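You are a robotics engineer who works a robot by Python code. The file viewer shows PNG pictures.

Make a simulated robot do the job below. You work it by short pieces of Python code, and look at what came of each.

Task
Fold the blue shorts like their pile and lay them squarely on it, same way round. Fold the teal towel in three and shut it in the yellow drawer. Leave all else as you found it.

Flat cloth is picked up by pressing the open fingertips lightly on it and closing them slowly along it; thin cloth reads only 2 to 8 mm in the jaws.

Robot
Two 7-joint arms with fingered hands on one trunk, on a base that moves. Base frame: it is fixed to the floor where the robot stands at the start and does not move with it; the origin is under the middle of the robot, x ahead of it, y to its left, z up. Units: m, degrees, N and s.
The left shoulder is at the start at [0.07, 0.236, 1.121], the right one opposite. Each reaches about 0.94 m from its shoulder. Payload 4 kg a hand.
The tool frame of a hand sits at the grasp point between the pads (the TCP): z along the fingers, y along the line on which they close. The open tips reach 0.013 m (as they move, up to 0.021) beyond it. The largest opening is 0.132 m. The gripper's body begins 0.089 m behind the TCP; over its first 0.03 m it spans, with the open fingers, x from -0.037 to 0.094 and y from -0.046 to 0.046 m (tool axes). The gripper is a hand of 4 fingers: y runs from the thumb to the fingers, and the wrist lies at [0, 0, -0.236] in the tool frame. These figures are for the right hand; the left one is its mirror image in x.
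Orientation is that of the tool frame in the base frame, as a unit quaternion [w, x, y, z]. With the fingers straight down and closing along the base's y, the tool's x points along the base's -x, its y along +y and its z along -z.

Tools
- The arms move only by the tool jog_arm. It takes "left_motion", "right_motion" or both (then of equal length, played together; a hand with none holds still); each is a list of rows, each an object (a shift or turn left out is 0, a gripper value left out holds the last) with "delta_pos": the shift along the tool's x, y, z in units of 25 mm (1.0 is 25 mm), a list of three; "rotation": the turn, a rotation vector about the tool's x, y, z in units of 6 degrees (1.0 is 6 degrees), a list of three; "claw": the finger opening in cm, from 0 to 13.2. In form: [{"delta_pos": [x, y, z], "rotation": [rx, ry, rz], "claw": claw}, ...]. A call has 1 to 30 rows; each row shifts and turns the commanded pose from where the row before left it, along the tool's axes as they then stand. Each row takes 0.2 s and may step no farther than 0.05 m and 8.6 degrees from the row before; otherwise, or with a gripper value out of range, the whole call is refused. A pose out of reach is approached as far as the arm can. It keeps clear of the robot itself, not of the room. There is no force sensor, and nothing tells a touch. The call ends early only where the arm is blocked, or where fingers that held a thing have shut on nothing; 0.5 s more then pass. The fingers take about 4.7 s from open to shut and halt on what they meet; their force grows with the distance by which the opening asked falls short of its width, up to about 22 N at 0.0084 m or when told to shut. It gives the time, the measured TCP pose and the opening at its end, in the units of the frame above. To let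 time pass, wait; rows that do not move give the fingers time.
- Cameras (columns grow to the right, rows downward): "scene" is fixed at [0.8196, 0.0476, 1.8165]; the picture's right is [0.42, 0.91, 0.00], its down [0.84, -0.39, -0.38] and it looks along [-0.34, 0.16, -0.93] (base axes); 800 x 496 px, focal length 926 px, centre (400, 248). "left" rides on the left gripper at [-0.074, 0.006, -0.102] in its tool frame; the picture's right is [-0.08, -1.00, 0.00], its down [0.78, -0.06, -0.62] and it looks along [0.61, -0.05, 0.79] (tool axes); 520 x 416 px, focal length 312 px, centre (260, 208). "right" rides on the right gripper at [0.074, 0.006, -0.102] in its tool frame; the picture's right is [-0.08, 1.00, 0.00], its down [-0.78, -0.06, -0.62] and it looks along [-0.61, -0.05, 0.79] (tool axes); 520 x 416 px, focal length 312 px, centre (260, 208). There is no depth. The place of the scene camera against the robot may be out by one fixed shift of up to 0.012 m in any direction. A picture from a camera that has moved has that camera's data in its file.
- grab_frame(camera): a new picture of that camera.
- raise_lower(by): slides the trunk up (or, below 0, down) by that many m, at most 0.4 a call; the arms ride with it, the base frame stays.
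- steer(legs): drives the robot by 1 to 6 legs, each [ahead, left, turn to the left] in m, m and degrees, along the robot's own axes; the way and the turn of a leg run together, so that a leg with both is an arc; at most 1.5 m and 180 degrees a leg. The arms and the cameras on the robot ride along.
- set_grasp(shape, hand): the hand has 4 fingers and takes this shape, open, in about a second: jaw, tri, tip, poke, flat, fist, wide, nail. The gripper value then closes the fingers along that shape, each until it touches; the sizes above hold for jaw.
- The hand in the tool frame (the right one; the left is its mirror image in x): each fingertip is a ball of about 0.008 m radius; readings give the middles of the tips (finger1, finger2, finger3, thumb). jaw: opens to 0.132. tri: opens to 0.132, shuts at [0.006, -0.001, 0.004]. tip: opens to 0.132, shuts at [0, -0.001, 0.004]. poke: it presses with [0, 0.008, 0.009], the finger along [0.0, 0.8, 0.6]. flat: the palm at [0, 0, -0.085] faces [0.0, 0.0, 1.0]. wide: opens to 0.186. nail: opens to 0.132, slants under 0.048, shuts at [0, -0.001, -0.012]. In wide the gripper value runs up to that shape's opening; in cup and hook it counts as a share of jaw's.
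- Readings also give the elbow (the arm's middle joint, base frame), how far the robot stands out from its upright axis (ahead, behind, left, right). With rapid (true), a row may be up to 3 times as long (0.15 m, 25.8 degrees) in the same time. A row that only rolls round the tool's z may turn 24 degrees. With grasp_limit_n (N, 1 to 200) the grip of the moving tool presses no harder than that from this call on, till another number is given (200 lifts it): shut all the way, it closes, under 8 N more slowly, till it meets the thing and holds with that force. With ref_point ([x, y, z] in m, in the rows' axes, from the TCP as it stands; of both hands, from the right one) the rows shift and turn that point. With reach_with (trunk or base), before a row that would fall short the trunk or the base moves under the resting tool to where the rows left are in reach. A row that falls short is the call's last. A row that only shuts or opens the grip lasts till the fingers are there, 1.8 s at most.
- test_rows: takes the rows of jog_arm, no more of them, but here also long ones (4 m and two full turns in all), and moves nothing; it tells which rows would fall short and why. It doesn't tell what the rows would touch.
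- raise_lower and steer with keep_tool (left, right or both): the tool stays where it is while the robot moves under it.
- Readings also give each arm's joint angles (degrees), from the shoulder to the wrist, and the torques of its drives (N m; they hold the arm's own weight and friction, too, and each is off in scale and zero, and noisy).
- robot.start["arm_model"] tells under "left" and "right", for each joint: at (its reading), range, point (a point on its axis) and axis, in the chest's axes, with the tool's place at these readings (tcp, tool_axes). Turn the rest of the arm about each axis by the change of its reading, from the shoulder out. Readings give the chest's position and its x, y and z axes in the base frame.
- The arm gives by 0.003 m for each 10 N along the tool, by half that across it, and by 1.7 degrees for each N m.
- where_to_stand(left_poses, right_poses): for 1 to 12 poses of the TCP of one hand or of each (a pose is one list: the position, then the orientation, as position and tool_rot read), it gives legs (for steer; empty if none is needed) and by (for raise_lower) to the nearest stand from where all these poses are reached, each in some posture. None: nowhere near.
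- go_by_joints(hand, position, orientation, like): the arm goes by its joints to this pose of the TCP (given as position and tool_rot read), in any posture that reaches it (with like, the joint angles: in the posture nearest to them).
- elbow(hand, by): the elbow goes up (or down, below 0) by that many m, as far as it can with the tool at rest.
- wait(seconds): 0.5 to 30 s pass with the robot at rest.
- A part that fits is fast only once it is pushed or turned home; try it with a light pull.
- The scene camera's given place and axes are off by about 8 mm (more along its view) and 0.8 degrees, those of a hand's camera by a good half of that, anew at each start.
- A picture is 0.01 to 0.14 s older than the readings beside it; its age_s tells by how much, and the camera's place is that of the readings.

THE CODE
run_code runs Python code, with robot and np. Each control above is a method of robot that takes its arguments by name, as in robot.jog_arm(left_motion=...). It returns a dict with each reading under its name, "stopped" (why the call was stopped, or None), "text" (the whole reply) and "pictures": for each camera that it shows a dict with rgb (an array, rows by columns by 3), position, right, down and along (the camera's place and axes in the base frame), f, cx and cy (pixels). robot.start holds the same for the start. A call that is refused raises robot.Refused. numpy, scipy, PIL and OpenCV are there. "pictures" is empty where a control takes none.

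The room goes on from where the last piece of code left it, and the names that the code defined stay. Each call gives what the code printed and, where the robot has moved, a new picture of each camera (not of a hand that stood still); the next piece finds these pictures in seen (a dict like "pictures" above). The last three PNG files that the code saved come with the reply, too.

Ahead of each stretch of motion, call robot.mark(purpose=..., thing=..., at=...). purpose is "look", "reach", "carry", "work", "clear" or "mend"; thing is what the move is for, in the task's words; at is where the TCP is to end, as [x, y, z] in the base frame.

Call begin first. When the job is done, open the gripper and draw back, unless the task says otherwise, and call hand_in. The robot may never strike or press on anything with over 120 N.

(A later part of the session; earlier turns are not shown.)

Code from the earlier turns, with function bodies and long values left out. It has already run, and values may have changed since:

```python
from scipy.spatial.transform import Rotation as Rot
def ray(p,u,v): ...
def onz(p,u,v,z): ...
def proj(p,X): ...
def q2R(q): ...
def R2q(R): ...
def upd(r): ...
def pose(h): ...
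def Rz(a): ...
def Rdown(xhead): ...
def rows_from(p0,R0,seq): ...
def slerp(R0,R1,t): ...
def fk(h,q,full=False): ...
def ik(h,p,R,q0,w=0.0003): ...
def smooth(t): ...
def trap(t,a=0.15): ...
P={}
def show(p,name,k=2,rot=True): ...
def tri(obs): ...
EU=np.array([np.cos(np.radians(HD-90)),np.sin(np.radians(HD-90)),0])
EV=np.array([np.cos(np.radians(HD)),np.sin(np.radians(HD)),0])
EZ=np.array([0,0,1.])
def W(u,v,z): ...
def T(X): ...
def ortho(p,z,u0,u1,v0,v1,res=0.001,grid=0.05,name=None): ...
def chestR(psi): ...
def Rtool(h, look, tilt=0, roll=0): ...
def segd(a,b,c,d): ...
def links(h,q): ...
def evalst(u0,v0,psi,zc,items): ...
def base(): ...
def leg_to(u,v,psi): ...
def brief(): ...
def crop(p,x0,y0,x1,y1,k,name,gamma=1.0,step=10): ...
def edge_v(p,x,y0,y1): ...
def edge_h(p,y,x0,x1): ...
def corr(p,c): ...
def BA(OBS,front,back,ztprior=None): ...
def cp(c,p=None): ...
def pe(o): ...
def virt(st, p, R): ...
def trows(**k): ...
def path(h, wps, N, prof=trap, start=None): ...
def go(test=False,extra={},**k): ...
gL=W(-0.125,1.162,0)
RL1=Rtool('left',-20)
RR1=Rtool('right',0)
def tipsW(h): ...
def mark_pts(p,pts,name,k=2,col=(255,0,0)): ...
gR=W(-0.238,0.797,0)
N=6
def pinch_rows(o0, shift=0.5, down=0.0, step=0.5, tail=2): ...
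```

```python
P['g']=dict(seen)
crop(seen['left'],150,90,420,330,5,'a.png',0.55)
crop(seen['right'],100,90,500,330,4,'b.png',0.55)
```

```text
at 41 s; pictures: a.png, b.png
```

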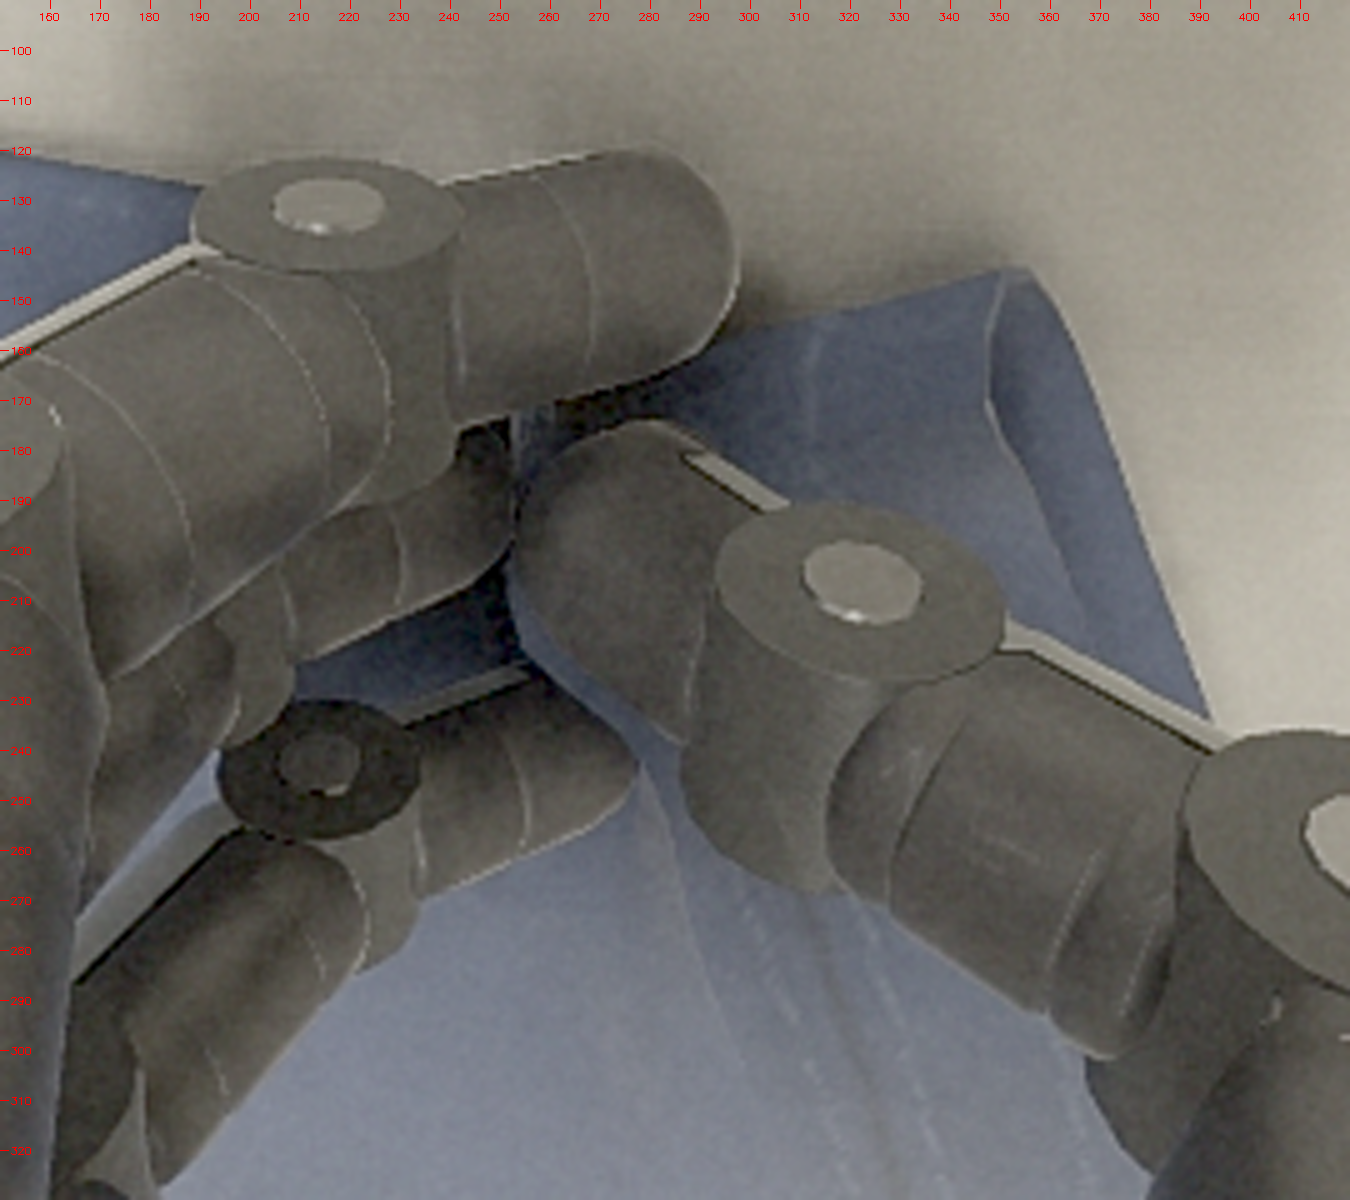

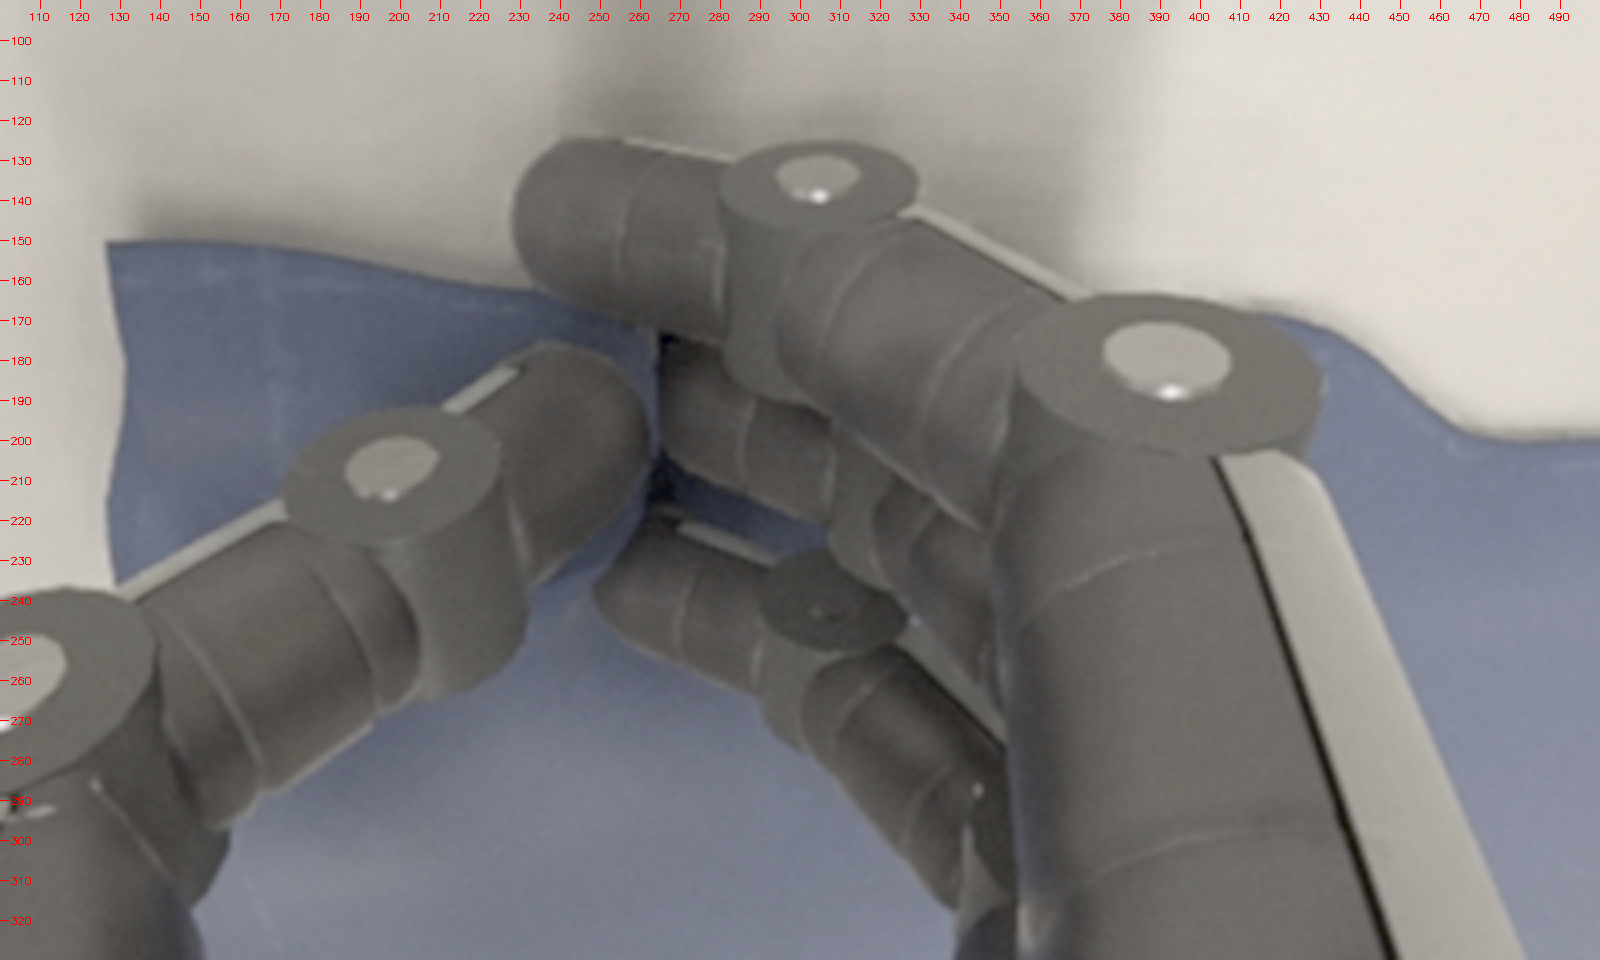

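```python
robot.mark(purpose='work',thing='blue shorts',at=W(-0.135,0.828,0.99).tolist())
N=14
go(left=path('left',[(0.35,W(-0.131,1.133,0.845),Rtool('left',-18)),(1,W(-0.09,1.13,0.912),Rtool('left',-10))],N),
   right=path('right',[(0.35,W(-0.226,0.827,0.875),RR1),(1,W(-0.135,0.83,0.99),Rtool('right',0))],N))
brief()
```

```text
t 44.2 stopped None base [-0.397  0.484 45.2  ] chest z 1.17
left [-0.0899  1.1297  0.9093] z-axis [ 0.004 -0.002 -1.   ] open 0.0 q [108.6, 21.2, -121.8, 60.4, -76.6, 27.2, -17.1] 
    tq [29.82, -1.41, 5.1, -2.89, -0.01, -0.04, -0.17] tips [[-0.0229, -0.0024, -0.0012], [0.0, 0.0164, 0.0069], [0.0232, -0.0036, -0.0001], [-0.0001, 0.0001, -0.0016]]
right [-0.1339  0.8315  0.9868] z-axis [-0.006 -0.004 -1.   ] open 0.0 q [124.9, 2.2, -104.9, 102.6, -68.7, 31.3, 146.7] 
    tq [10.38, 2.26, 5.64, -1.43, 0.18, 0.37, 0.06] tips [[0.0227, -0.0035, 0.0], [0.0007, 0.0153, 0.0066], [-0.0227, 0.0007, 0.0023], [-0.0001, -0.0012, -0.0004]]
at 44 s; pictures: scene, right, left
```

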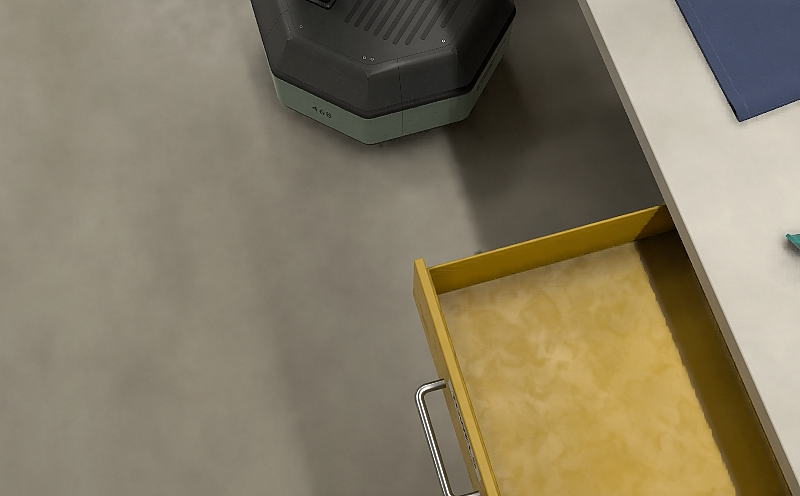

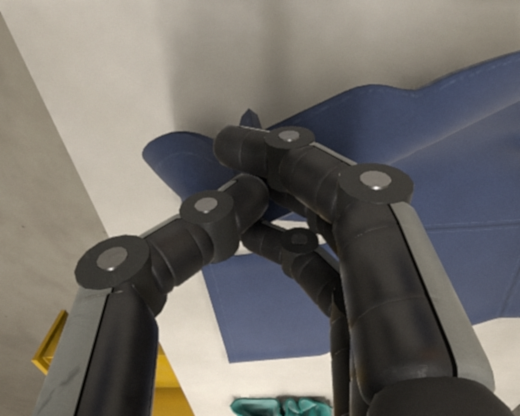

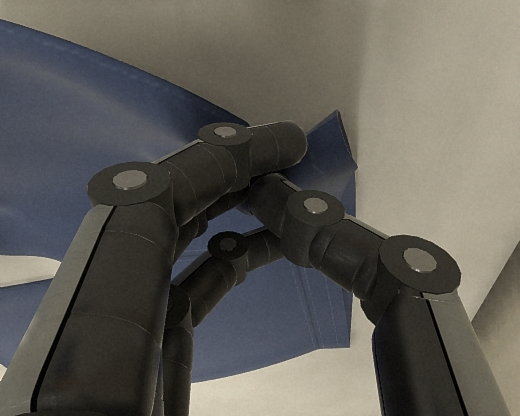

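```python
P['h']=dict(seen)
robot.mark(purpose='work',thing='blue shorts',at=W(0.165,0.83,0.987).tolist())
b=base()
upd(robot.steer(legs=[leg_to(b[0]+0.295,b[1],b[2])]))
brief()
```

```text
t 47.1 stopped None base [-0.098  0.486 45.3  ] chest z 1.1698
left [0.2071 1.127  0.9093] z-axis [ 0.002 -0.002 -1.   ] open 0.0 q [108.6, 21.2, -121.8, 60.5, -76.6, 27.2, -17.0] 
    tq [30.31, -0.29, 5.54, -2.46, -0.04, -0.24, -0.08] tips [[-0.0229, -0.0024, -0.0012], [0.0, 0.0164, 0.0069], [0.0232, -0.0036, -0.0001], [-0.0001, 0.0001, -0.0016]]
right [0.162  0.8287 0.9864] z-axis [-0.006 -0.006 -1.   ] open 0.0 q [124.9, 2.1, -104.9, 102.6, -68.7, 31.3, 146.7] 
    tq [10.42, 2.18, 6.02, -1.22, 0.27, 0.26, 0.13] tips [[0.0226, -0.0056, 0.0002], [0.0, 0.0169, 0.0094], [-0.0233, -0.005, 0.0], [-0.0003, 0.0045, -0.0013]]
at 47 s; pictures: scene, right, left
```

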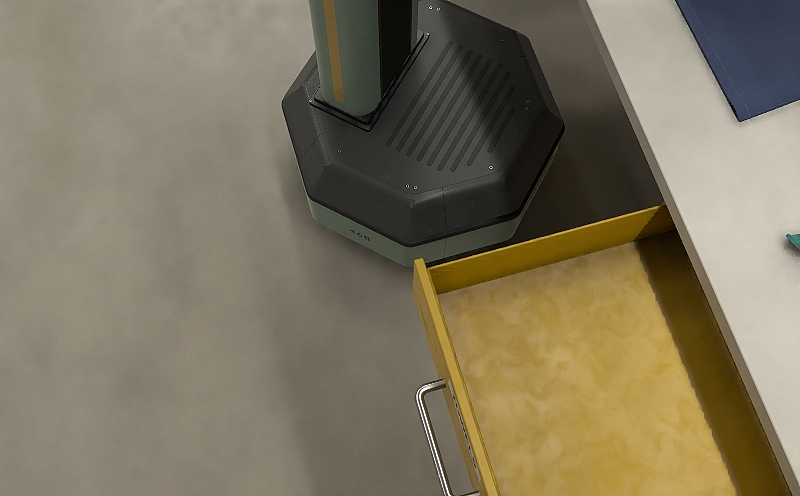

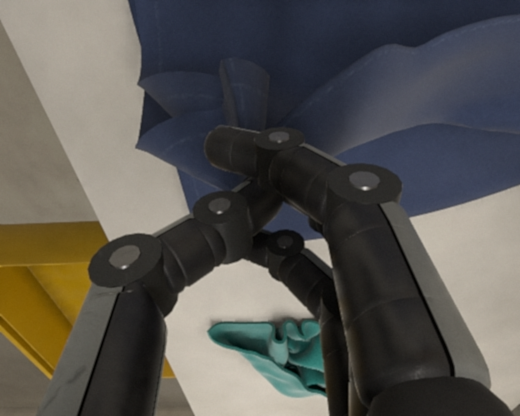

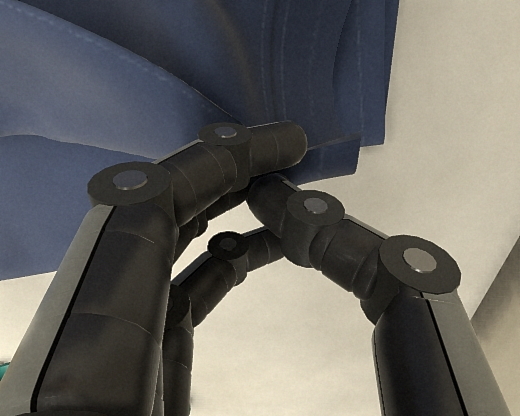

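```python
P['i']=dict(seen)
for st_ in [(0.01,0.49,45),(0.01,0.50,52),(0.10,0.49,40),(0.12,0.49,45)]:
  for lk,tl_ in [(-10,-25),(-10,-35),(0,-45)]:
    o=evalst(*st_,1.17,[('left',W(0.258,1.125,0.83),Rtool('left',lk,tl_)),('right',W(0.345,0.82,0.835),Rtool('right',0,-45))])
    print(st_,lk,tl_,[(x[1],float(x[2])) for x in o[0]],o[1])
crop(seen['left'],0,0,520,300,3,'a.png',0.6,20)
crop(seen['right'],0,0,520,300,3,'b.png',0.6,20)
```

```text
(0.01, 0.49, 45) -10 -25 [([97.0, -0.0, -147.0, 40.0, -84.0, 40.0, -25.0], 0.002), ([91.0, 22.0, -110.0, 79.0, -57.0, 48.0, 110.0], 0.0)] 0.276
(0.01, 0.49, 45) -10 -35 [([99.0, -0.0, -147.0, 48.0, -84.0, 35.0, -19.0], 0.02), ([91.0, 22.0, -110.0, 79.0, -57.0, 48.0, 110.0], 0.0)] 0.249
(0.01, 0.49, 45) 0 -45 [([100.0, 1.0, -147.0, 54.0, -84.0, 36.0, -8.0], 0.047), ([91.0, 22.0, -110.0, 79.0, -57.0, 48.0, 110.0], 0.0)] 0.245
(0.01, 0.5, 52) -10 -25 [([105.0, 13.0, -147.0, 60.0, -77.0, 36.0, -12.0], 0.0), ([92.0, 11.0, -113.0, 73.0, -57.0, 52.0, 107.0], 0.0)] 0.282
(0.01, 0.5, 52) -10 -35 [([101.0, 9.0, -147.0, 56.0, -84.0, 34.0, -15.0], 0.012), ([92.0, 11.0, -113.0, 73.0, -57.0, 52.0, 107.0], 0.0)] 0.252
(0.01, 0.5, 52) 0 -45 [([101.0, 10.0, -147.0, 60.0, -84.0, 36.0, -4.0], 0.038), ([92.0, 11.0, -113.0, 73.0, -57.0, 52.0, 107.0], 0.0)] 0.249
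(0.1, 0.49, 40) -10 -25 [([106.0, 8.0, -145.0, 65.0, -76.0, 33.0, -14.0], 0.0), ([84.0, 29.0, -100.0, 96.0, -56.0, 33.0, 123.0], 0.0)] 0.288
(0.1, 0.49, 40) -10 -35 [([101.0, 1.0, -147.0, 56.0, -84.0, 33.0, -19.0], 0.006), ([84.0, 29.0, -100.0, 96.0, -56.0, 33.0, 123.0], 0.0)] 0.252
(0.1, 0.49, 40) 0 -45 [([102.0, 2.0, -147.0, 61.0, -84.0, 34.0, -8.0], 0.032), ([84.0, 29.0, -100.0, 96.0, -56.0, 33.0, 123.0], 0.0)] 0.245
(0.12, 0.49, 45) -10 -25 [([109.0, 20.0, -144.0, 77.0, -76.0, 26.0, -10.0], 0.0), ([84.0, 20.0, -100.0, 93.0, -55.0, 34.0, 124.0], 0.0)] 0.297
(0.12, 0.49, 45) -10 -35 [([104.0, 11.0, -147.0, 65.0, -84.0, 31.0, -16.0], 0.0), ([84.0, 20.0, -100.0, 93.0, -55.0, 34.0, 124.0], 0.0)] 0.259
(0.12, 0.49, 45) 0 -45 [([103.0, 11.0, -147.0, 68.0, -84.0, 31.0, -6.0], 0.025), ([84.0, 20.0, -100.0, 93.0, -55.0, 34.0, 124.0], 0.0)] 0.251
at 47 s; pictures: a.png, b.png
```

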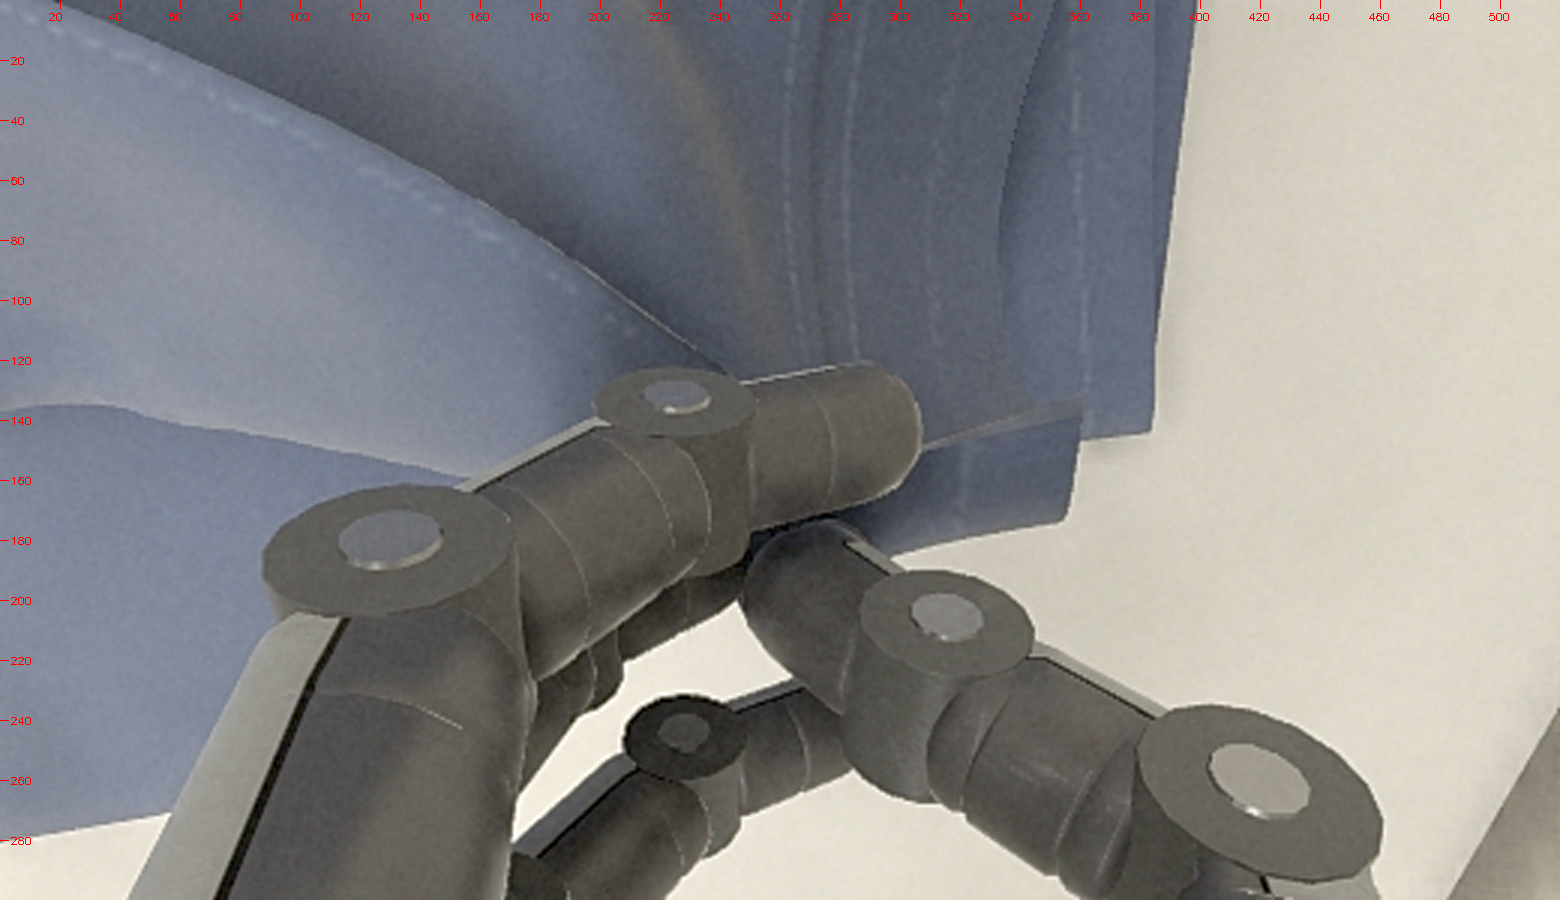

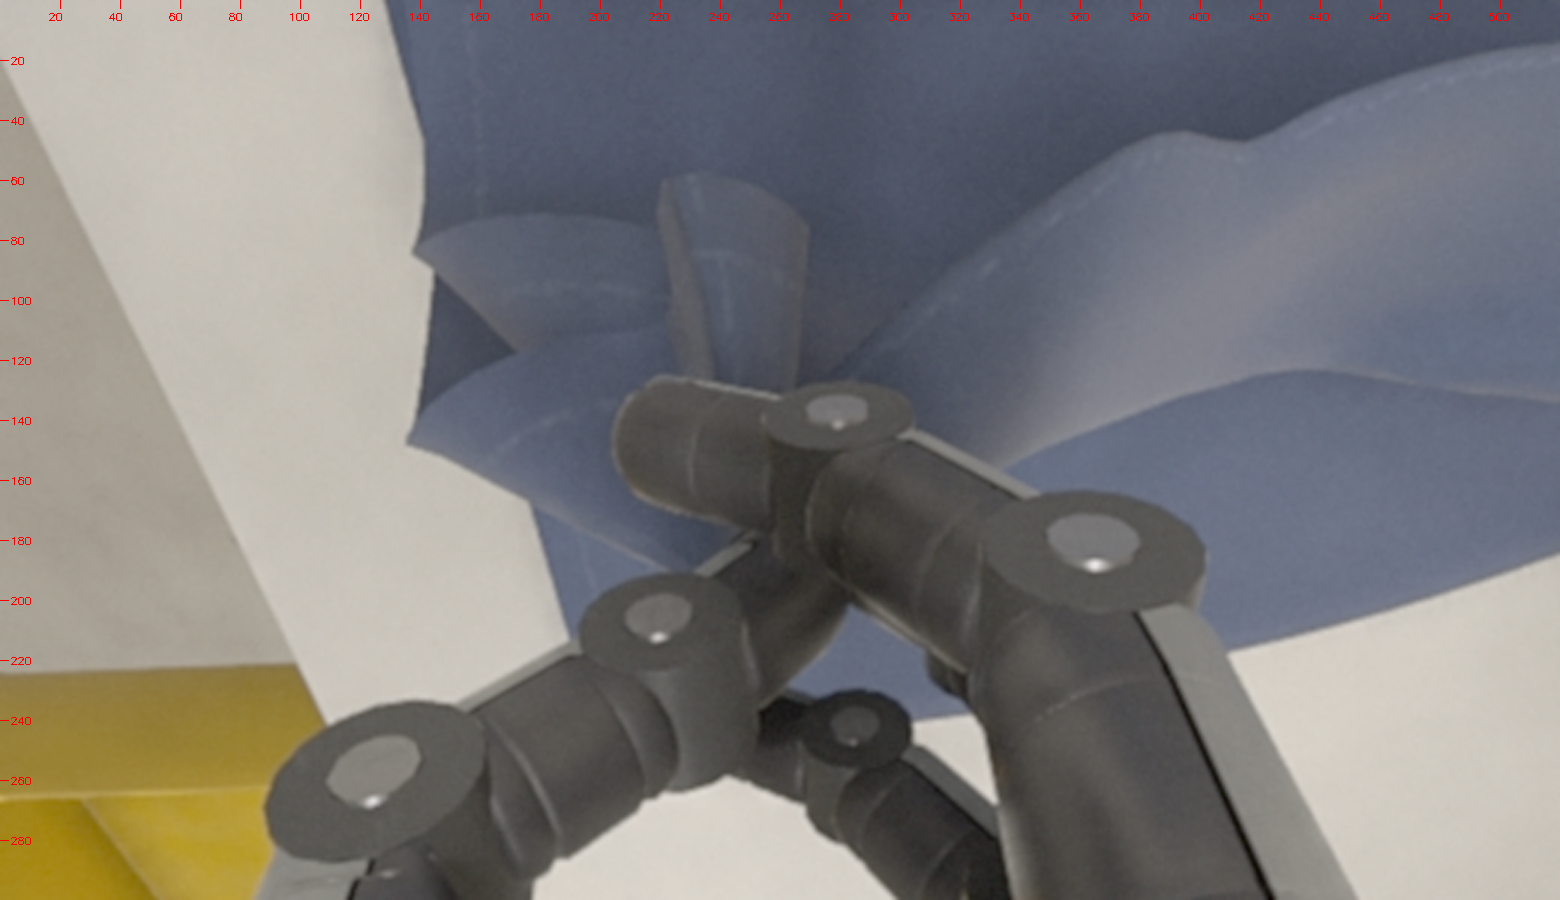

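```python
b=base()
robot.mark(purpose='work',thing='blue shorts',at=W(0.27,0.835,0.987).tolist())
upd(robot.steer(legs=[leg_to(b[0]+0.11,b[1]+0.006,b[2])],keep_tool='left'))
brief()
def Rlean(h,look,ty,tx):
    # vertical pose with the given look, then lean: ty about v (negative: fingers toward -u), tx about u (positive: fingers toward +v)
    return Rot.from_rotvec(EU*np.radians(tx)).as_matrix()@Rot.from_rotvec(-EV*np.radians(ty)).as_matrix()@Rtool(h,look)
print(T(Rlean('left',0,-40,15)[:,2]))
for lk,ty,tx in [(-5,-30,10),(-5,-35,15),(-5,-40,15),(-5,-45,20)]:
    o=evalst(*base(),1.17,[('left',W(0.258,1.125,0.83),Rlean('left',lk,ty,tx)),('right',W(0.345,0.82,0.835),Rtool('right',0,-45))])
    print(lk,ty,tx,[(x[1],float(x[2])) for x in o[0]],o[1])
```

```text
t 50.5 stopped None base [ 0.015  0.492 45.6  ] chest z 1.17
left [0.2077 1.1288 0.9089] z-axis [ 0.002 -0.002 -1.   ] open 0.0 q [113.6, 41.8, -119.1, 86.5, -78.0, 18.0, -12.6] 
    tq [24.78, -2.23, 6.44, -1.67, -0.09, -0.13, -0.1] tips [[-0.0229, -0.0024, -0.0012], [0.0, 0.0164, 0.0069], [0.0232, -0.0036, -0.0001], [-0.0001, 0.0001, -0.0016]]
right [0.2725 0.8364 0.9862] z-axis [-0.006 -0.006 -1.   ] open 0.0 q [124.9, 2.2, -105.0, 102.6, -68.7, 31.3, 146.7] 
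    tq [9.92, 2.25, 6.01, -1.23, 0.21, 0.31, 0.13] tips [[0.0231, -0.01, 0.0007], [0.0003, 0.0165, 0.0103], [-0.0232, -0.0086, -0.0006], [0.0001, 0.0063, -0.0012]]
[-0.6428  0.1983 -0.7399]
-5 -30 10 [([99.0, -0.0, -147.0, 47.0, -84.0, 34.0, -11.0], 0.007), ([91.0, 21.0, -110.0, 80.0, -57.0, 47.0, 110.0], 0.0)] 0.249
-5 -35 15 [([100.0, -1.0, -147.0, 52.0, -84.0, 30.0, -4.0], 0.014), ([91.0, 21.0, -110.0, 80.0, -57.0, 47.0, 110.0], 0.0)] 0.227
-5 -40 15 [([100.0, -0.0, -147.0, 55.0, -84.0, 29.0, -2.0], 0.024), ([91.0, 21.0, -110.0, 80.0, -57.0, 47.0, 110.0], 0.0)] 0.221
-5 -45 20 [([100.0, -1.0, -147.0, 59.0, -84.0, 25.0, 4.0], 0.031), ([91.0, 21.0, -110.0, 80.0, -57.0, 47.0, 110.0], 0.0)] 0.206
at 51 s; pictures: scene, right
```

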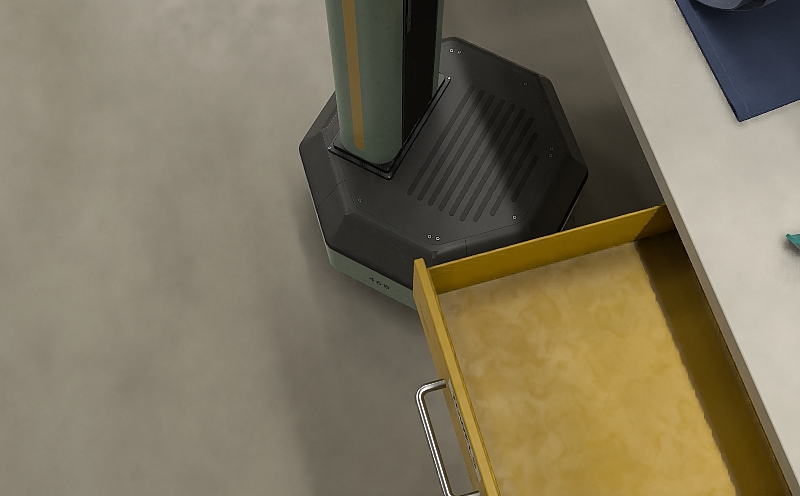

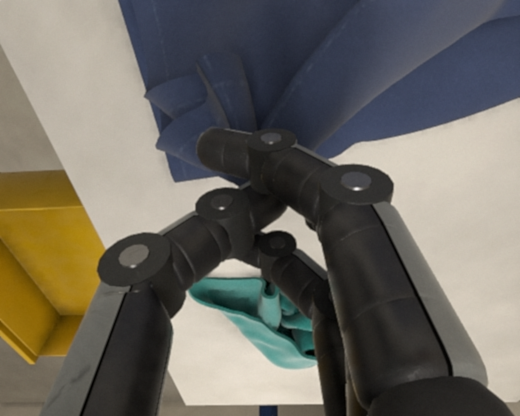

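```python
robot.mark(purpose='work',thing='blue shorts',at=W(0.345,0.82,0.84).tolist())
N=14
RLe=Rlean('left',-8,-25,6);RRe=Rlean('right',0,-45,0)
sl=path('left',[(0.5,W(0.24,1.127,0.872),slerp(pose('left')[1],RLe,0.6)),(1,W(0.254,1.125,0.83),RLe)],N)
sr=path('right',[(0.5,W(0.322,0.827,0.918),slerp(pose('right')[1],RRe,0.6)),(1,W(0.345,0.82,0.842),RRe)],N)
go(left=sl,right=sr)
brief()
```

```text
t 54.5 stopped None base [ 0.015  0.492 45.6  ] chest z 1.1709
left [0.2545 1.1252 0.8299] z-axis [-0.419  0.095 -0.903] open 0.0 q [101.0, 3.3, -144.8, 49.7, -81.7, 36.2, -15.1] 
    tq [30.28, 0.13, 2.57, -3.8, -1.05, -0.14, -0.09] tips [[-0.0229, -0.0024, -0.0012], [0.0, 0.0164, 0.0069], [0.0232, -0.0036, -0.0001], [-0.0001, 0.0001, -0.0016]]
right [0.3459 0.8201 0.8424] z-axis [-0.703  0.001 -0.711] open 0.0 q [95.2, 22.3, -114.8, 83.9, -50.0, 49.1, 115.2] 
    tq [13.28, -0.94, 7.01, 1.43, 0.88, 0.74, 0.16] tips [[0.0227, -0.0102, 0.0], [-0.0007, 0.0169, 0.0111], [-0.0229, -0.0101, -0.0005], [-0.0002, 0.0056, 0.0001]]
at 54 s; pictures: scene, right, left
```

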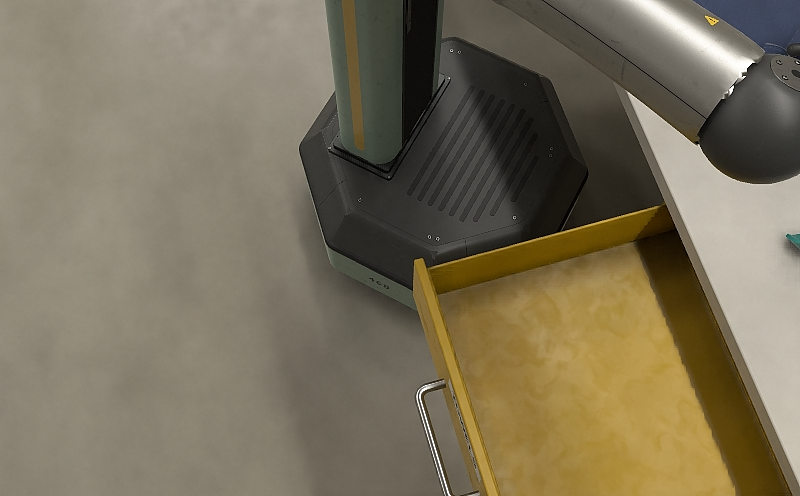

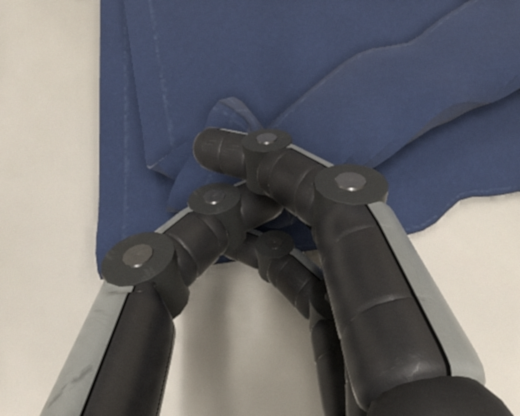

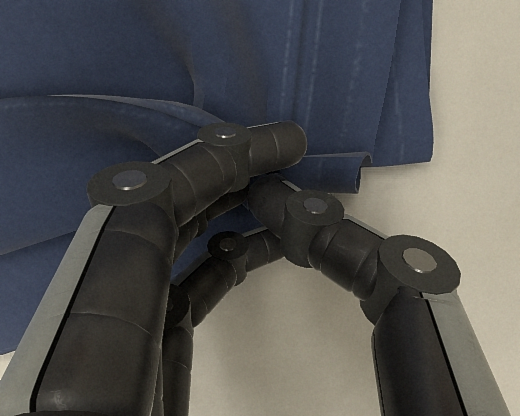

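```python
P['j']=dict(seen)
def enh(p,g=0.6):
    q=dict(p);q['rgb']=(255*(p['rgb']/255.)**g).astype(np.uint8);return q
ortho(enh(cp('left')),0.812,0.1,0.45,0.9,1.3,res=0.0004,name='a.png');
ortho(enh(cp('right')),0.812,0.15,0.45,0.68,1.05,res=0.0004,name='b.png');
crop(seen['right'],60,0,520,320,3,'c.png',0.6,20)
```

```text
at 54 s; pictures: a.png, b.png, c.png
```

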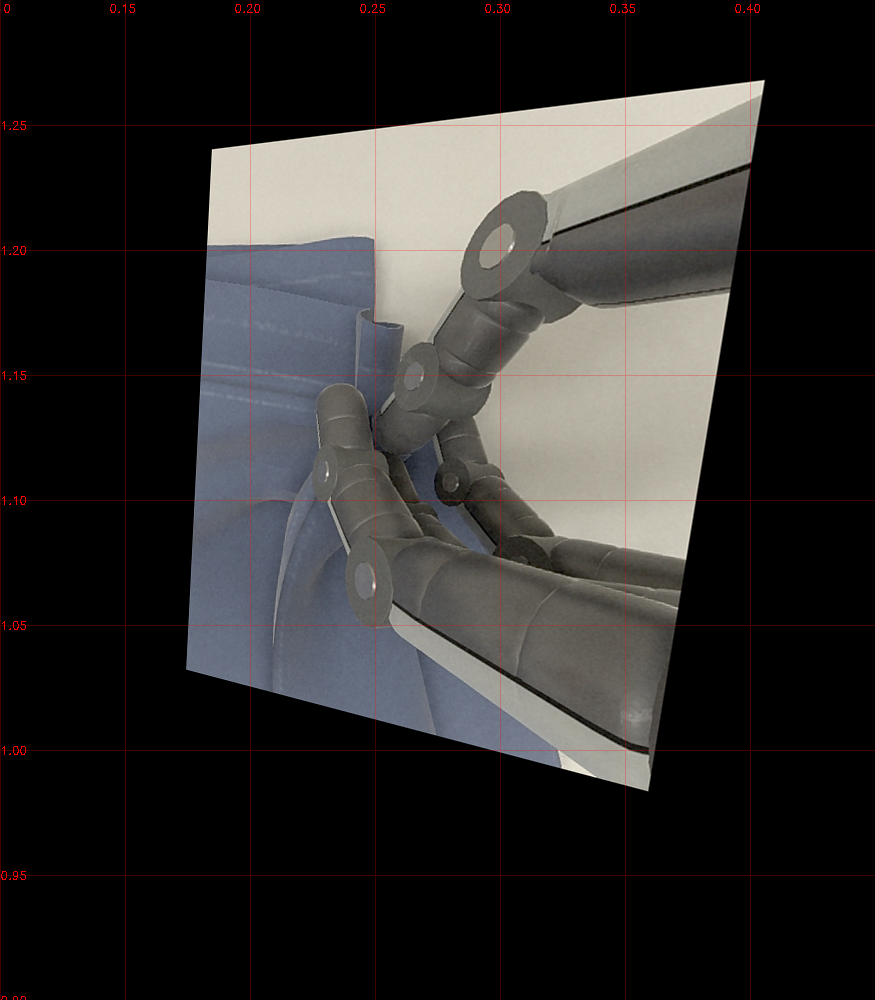

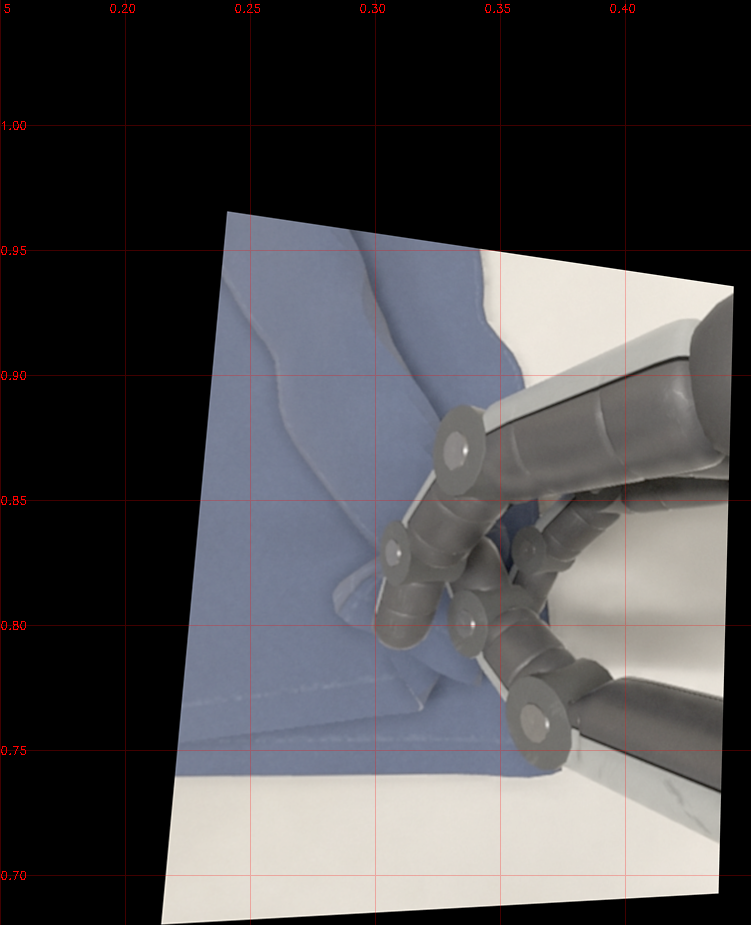

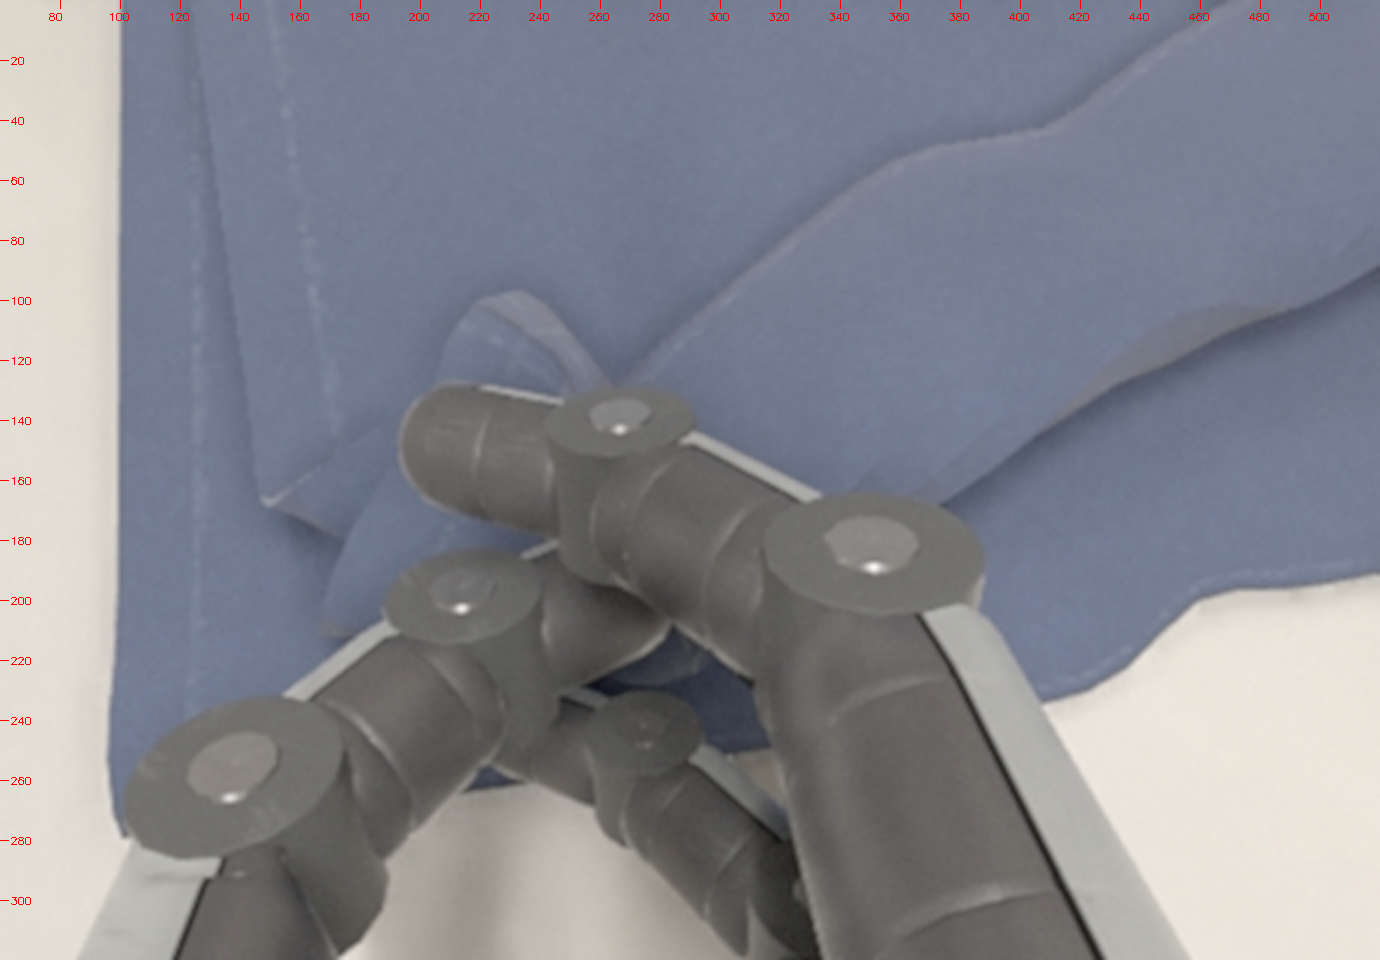

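```python
robot.mark(purpose='work',thing='blue shorts',at=W(0.35,0.802,0.84).tolist())
go(left=path('left',[(1,W(0.255,1.137,0.828),RLe)],4,smooth),right=path('right',[(1,W(0.351,0.802,0.84),RRe)],4,smooth))
robot.mark(purpose='clear',thing='blue shorts',at=W(0.37,0.79,0.95).tolist())
N=9
go(left=path('left',[(1,W(0.256,1.142,0.83),RLe,(0.6,4.5))],N,lambda t:t),right=path('right',[(1,W(0.356,0.795,0.842),RRe,(0.6,4.5))],N,lambda t:t))
brief()
```

```text
t 59.0 stopped None base [ 0.015  0.492 45.6  ] chest z 1.1704
left [0.2547 1.1406 0.8297] z-axis [-0.417  0.099 -0.904] open 0.0446 q [98.8, 1.9, -146.6, 43.1, -83.0, 37.6, -19.7] 
    tq [30.64, 0.06, 2.13, -4.21, -1.02, -0.22, -0.06] tips [[-0.0224, 0.0296, 0.0048], [0.0002, 0.0301, 0.0046], [0.0229, 0.0304, 0.0051], [-0.0002, -0.0316, 0.0039]]
right [0.3546 0.7947 0.8418] z-axis [-0.709  0.001 -0.705] open 0.0455 q [96.3, 26.4, -116.4, 88.1, -48.8, 48.9, 114.8] 
    tq [13.07, -1.02, 6.8, 1.35, 0.97, 0.77, 0.07] tips [[0.0232, 0.0302, 0.0051], [0.0012, 0.03, 0.0046], [-0.023, 0.0298, 0.0056], [-0.0004, -0.0317, 0.003]]
at 59 s; pictures: scene, right, left
```

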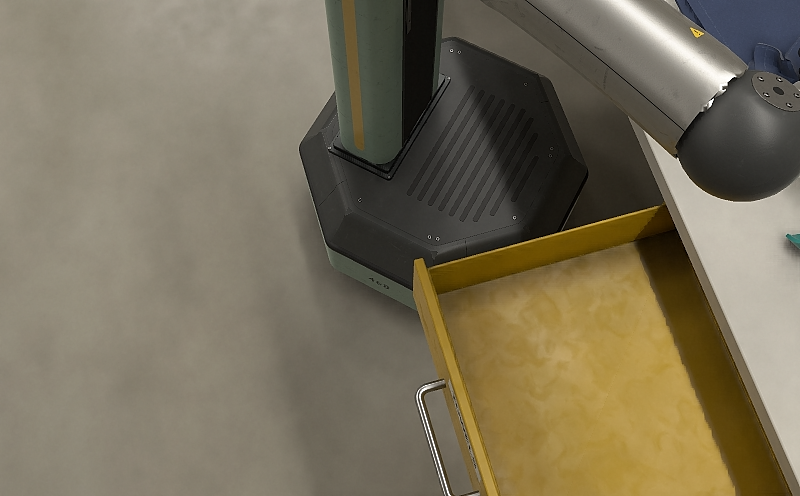

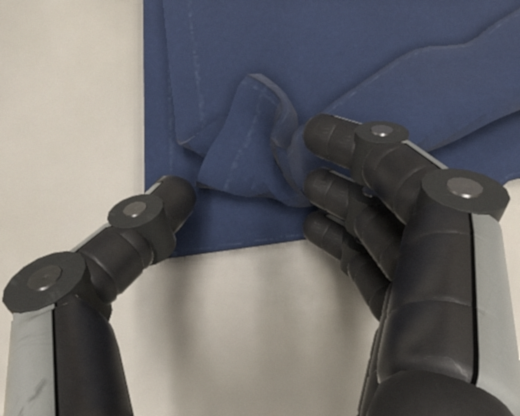

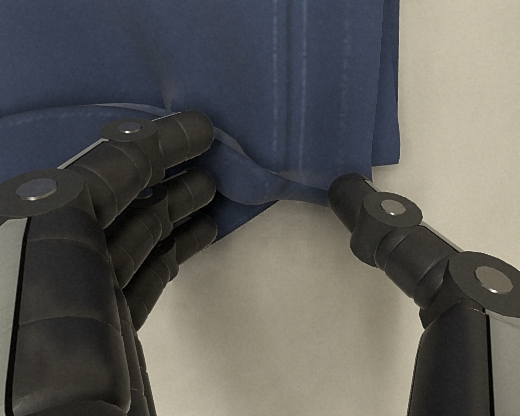

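```python
robot.mark(purpose='clear',thing='blue shorts',at=W(0.27,0.85,0.97).tolist())
N=14
go(left=path('left',[(0.3,W(0.25,1.135,0.885),Rlean('left',-8,-18,4)),(1,W(0.06,1.05,1.02),Rtool('left',-5))],N),
   right=path('right',[(0.3,W(0.36,0.80,0.885),Rlean('right',0,-38,0)),(1,W(0.28,0.83,0.97),Rtool('right',10,-15))],N))
brief()
```

```text
t 62.8 stopped None base [ 0.015  0.492 45.6  ] chest z 1.1698
left [0.0577 1.0489 1.0189] z-axis [ 0.002  0.    -1.   ] open 0.0448 q [154.1, 59.0, -139.6, 120.3, -84.0, 28.7, 0.1] 
    tq [13.25, -8.21, 6.45, -3.2, 0.0, -0.06, -0.11] tips [[-0.0224, 0.0296, 0.0048], [0.0002, 0.0301, 0.0046], [0.0229, 0.0304, 0.0051], [-0.0002, -0.0316, 0.0039]]
right [0.2797 0.8308 0.9697] z-axis [-0.257 -0.049 -0.965] open 0.0457 q [119.1, 9.7, -107.7, 100.2, -61.7, 38.1, 130.9] 
    tq [11.36, 1.31, 6.53, -0.59, 0.66, 0.42, 0.05] tips [[0.0232, 0.0302, 0.0051], [0.0012, 0.03, 0.0046], [-0.023, 0.0298, 0.0056], [-0.0004, -0.0317, 0.003]]
at 63 s; pictures: scene, right, left
```

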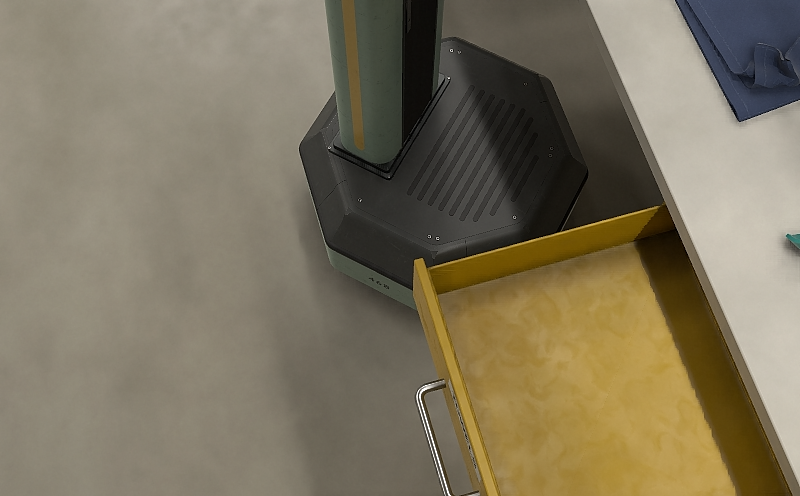

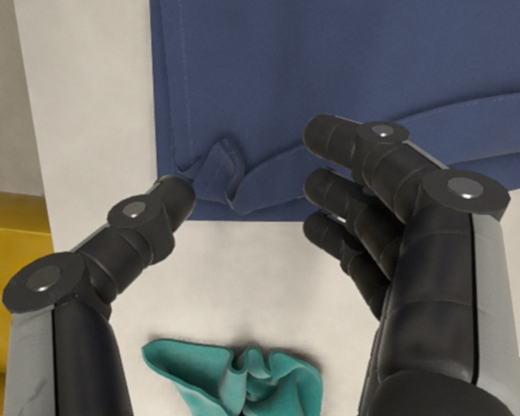

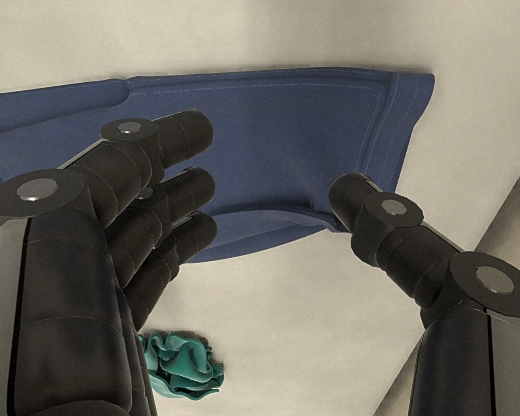

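```python
P['k']=dict(seen)
ortho(enh(cp('left')),0.812,0.0,0.45,0.7,1.28,res=0.0005,name='a.png');
ortho(enh(cp('right')),0.812,0.15,0.45,0.68,1.1,res=0.0004,name='b.png');
ortho(enh(cp('scene')),0.812,0.15,0.45,0.68,0.9,res=0.0003,name='c.png',grid=0.025);
```

```text
at 63 s; pictures: a.png, b.png, c.png
```

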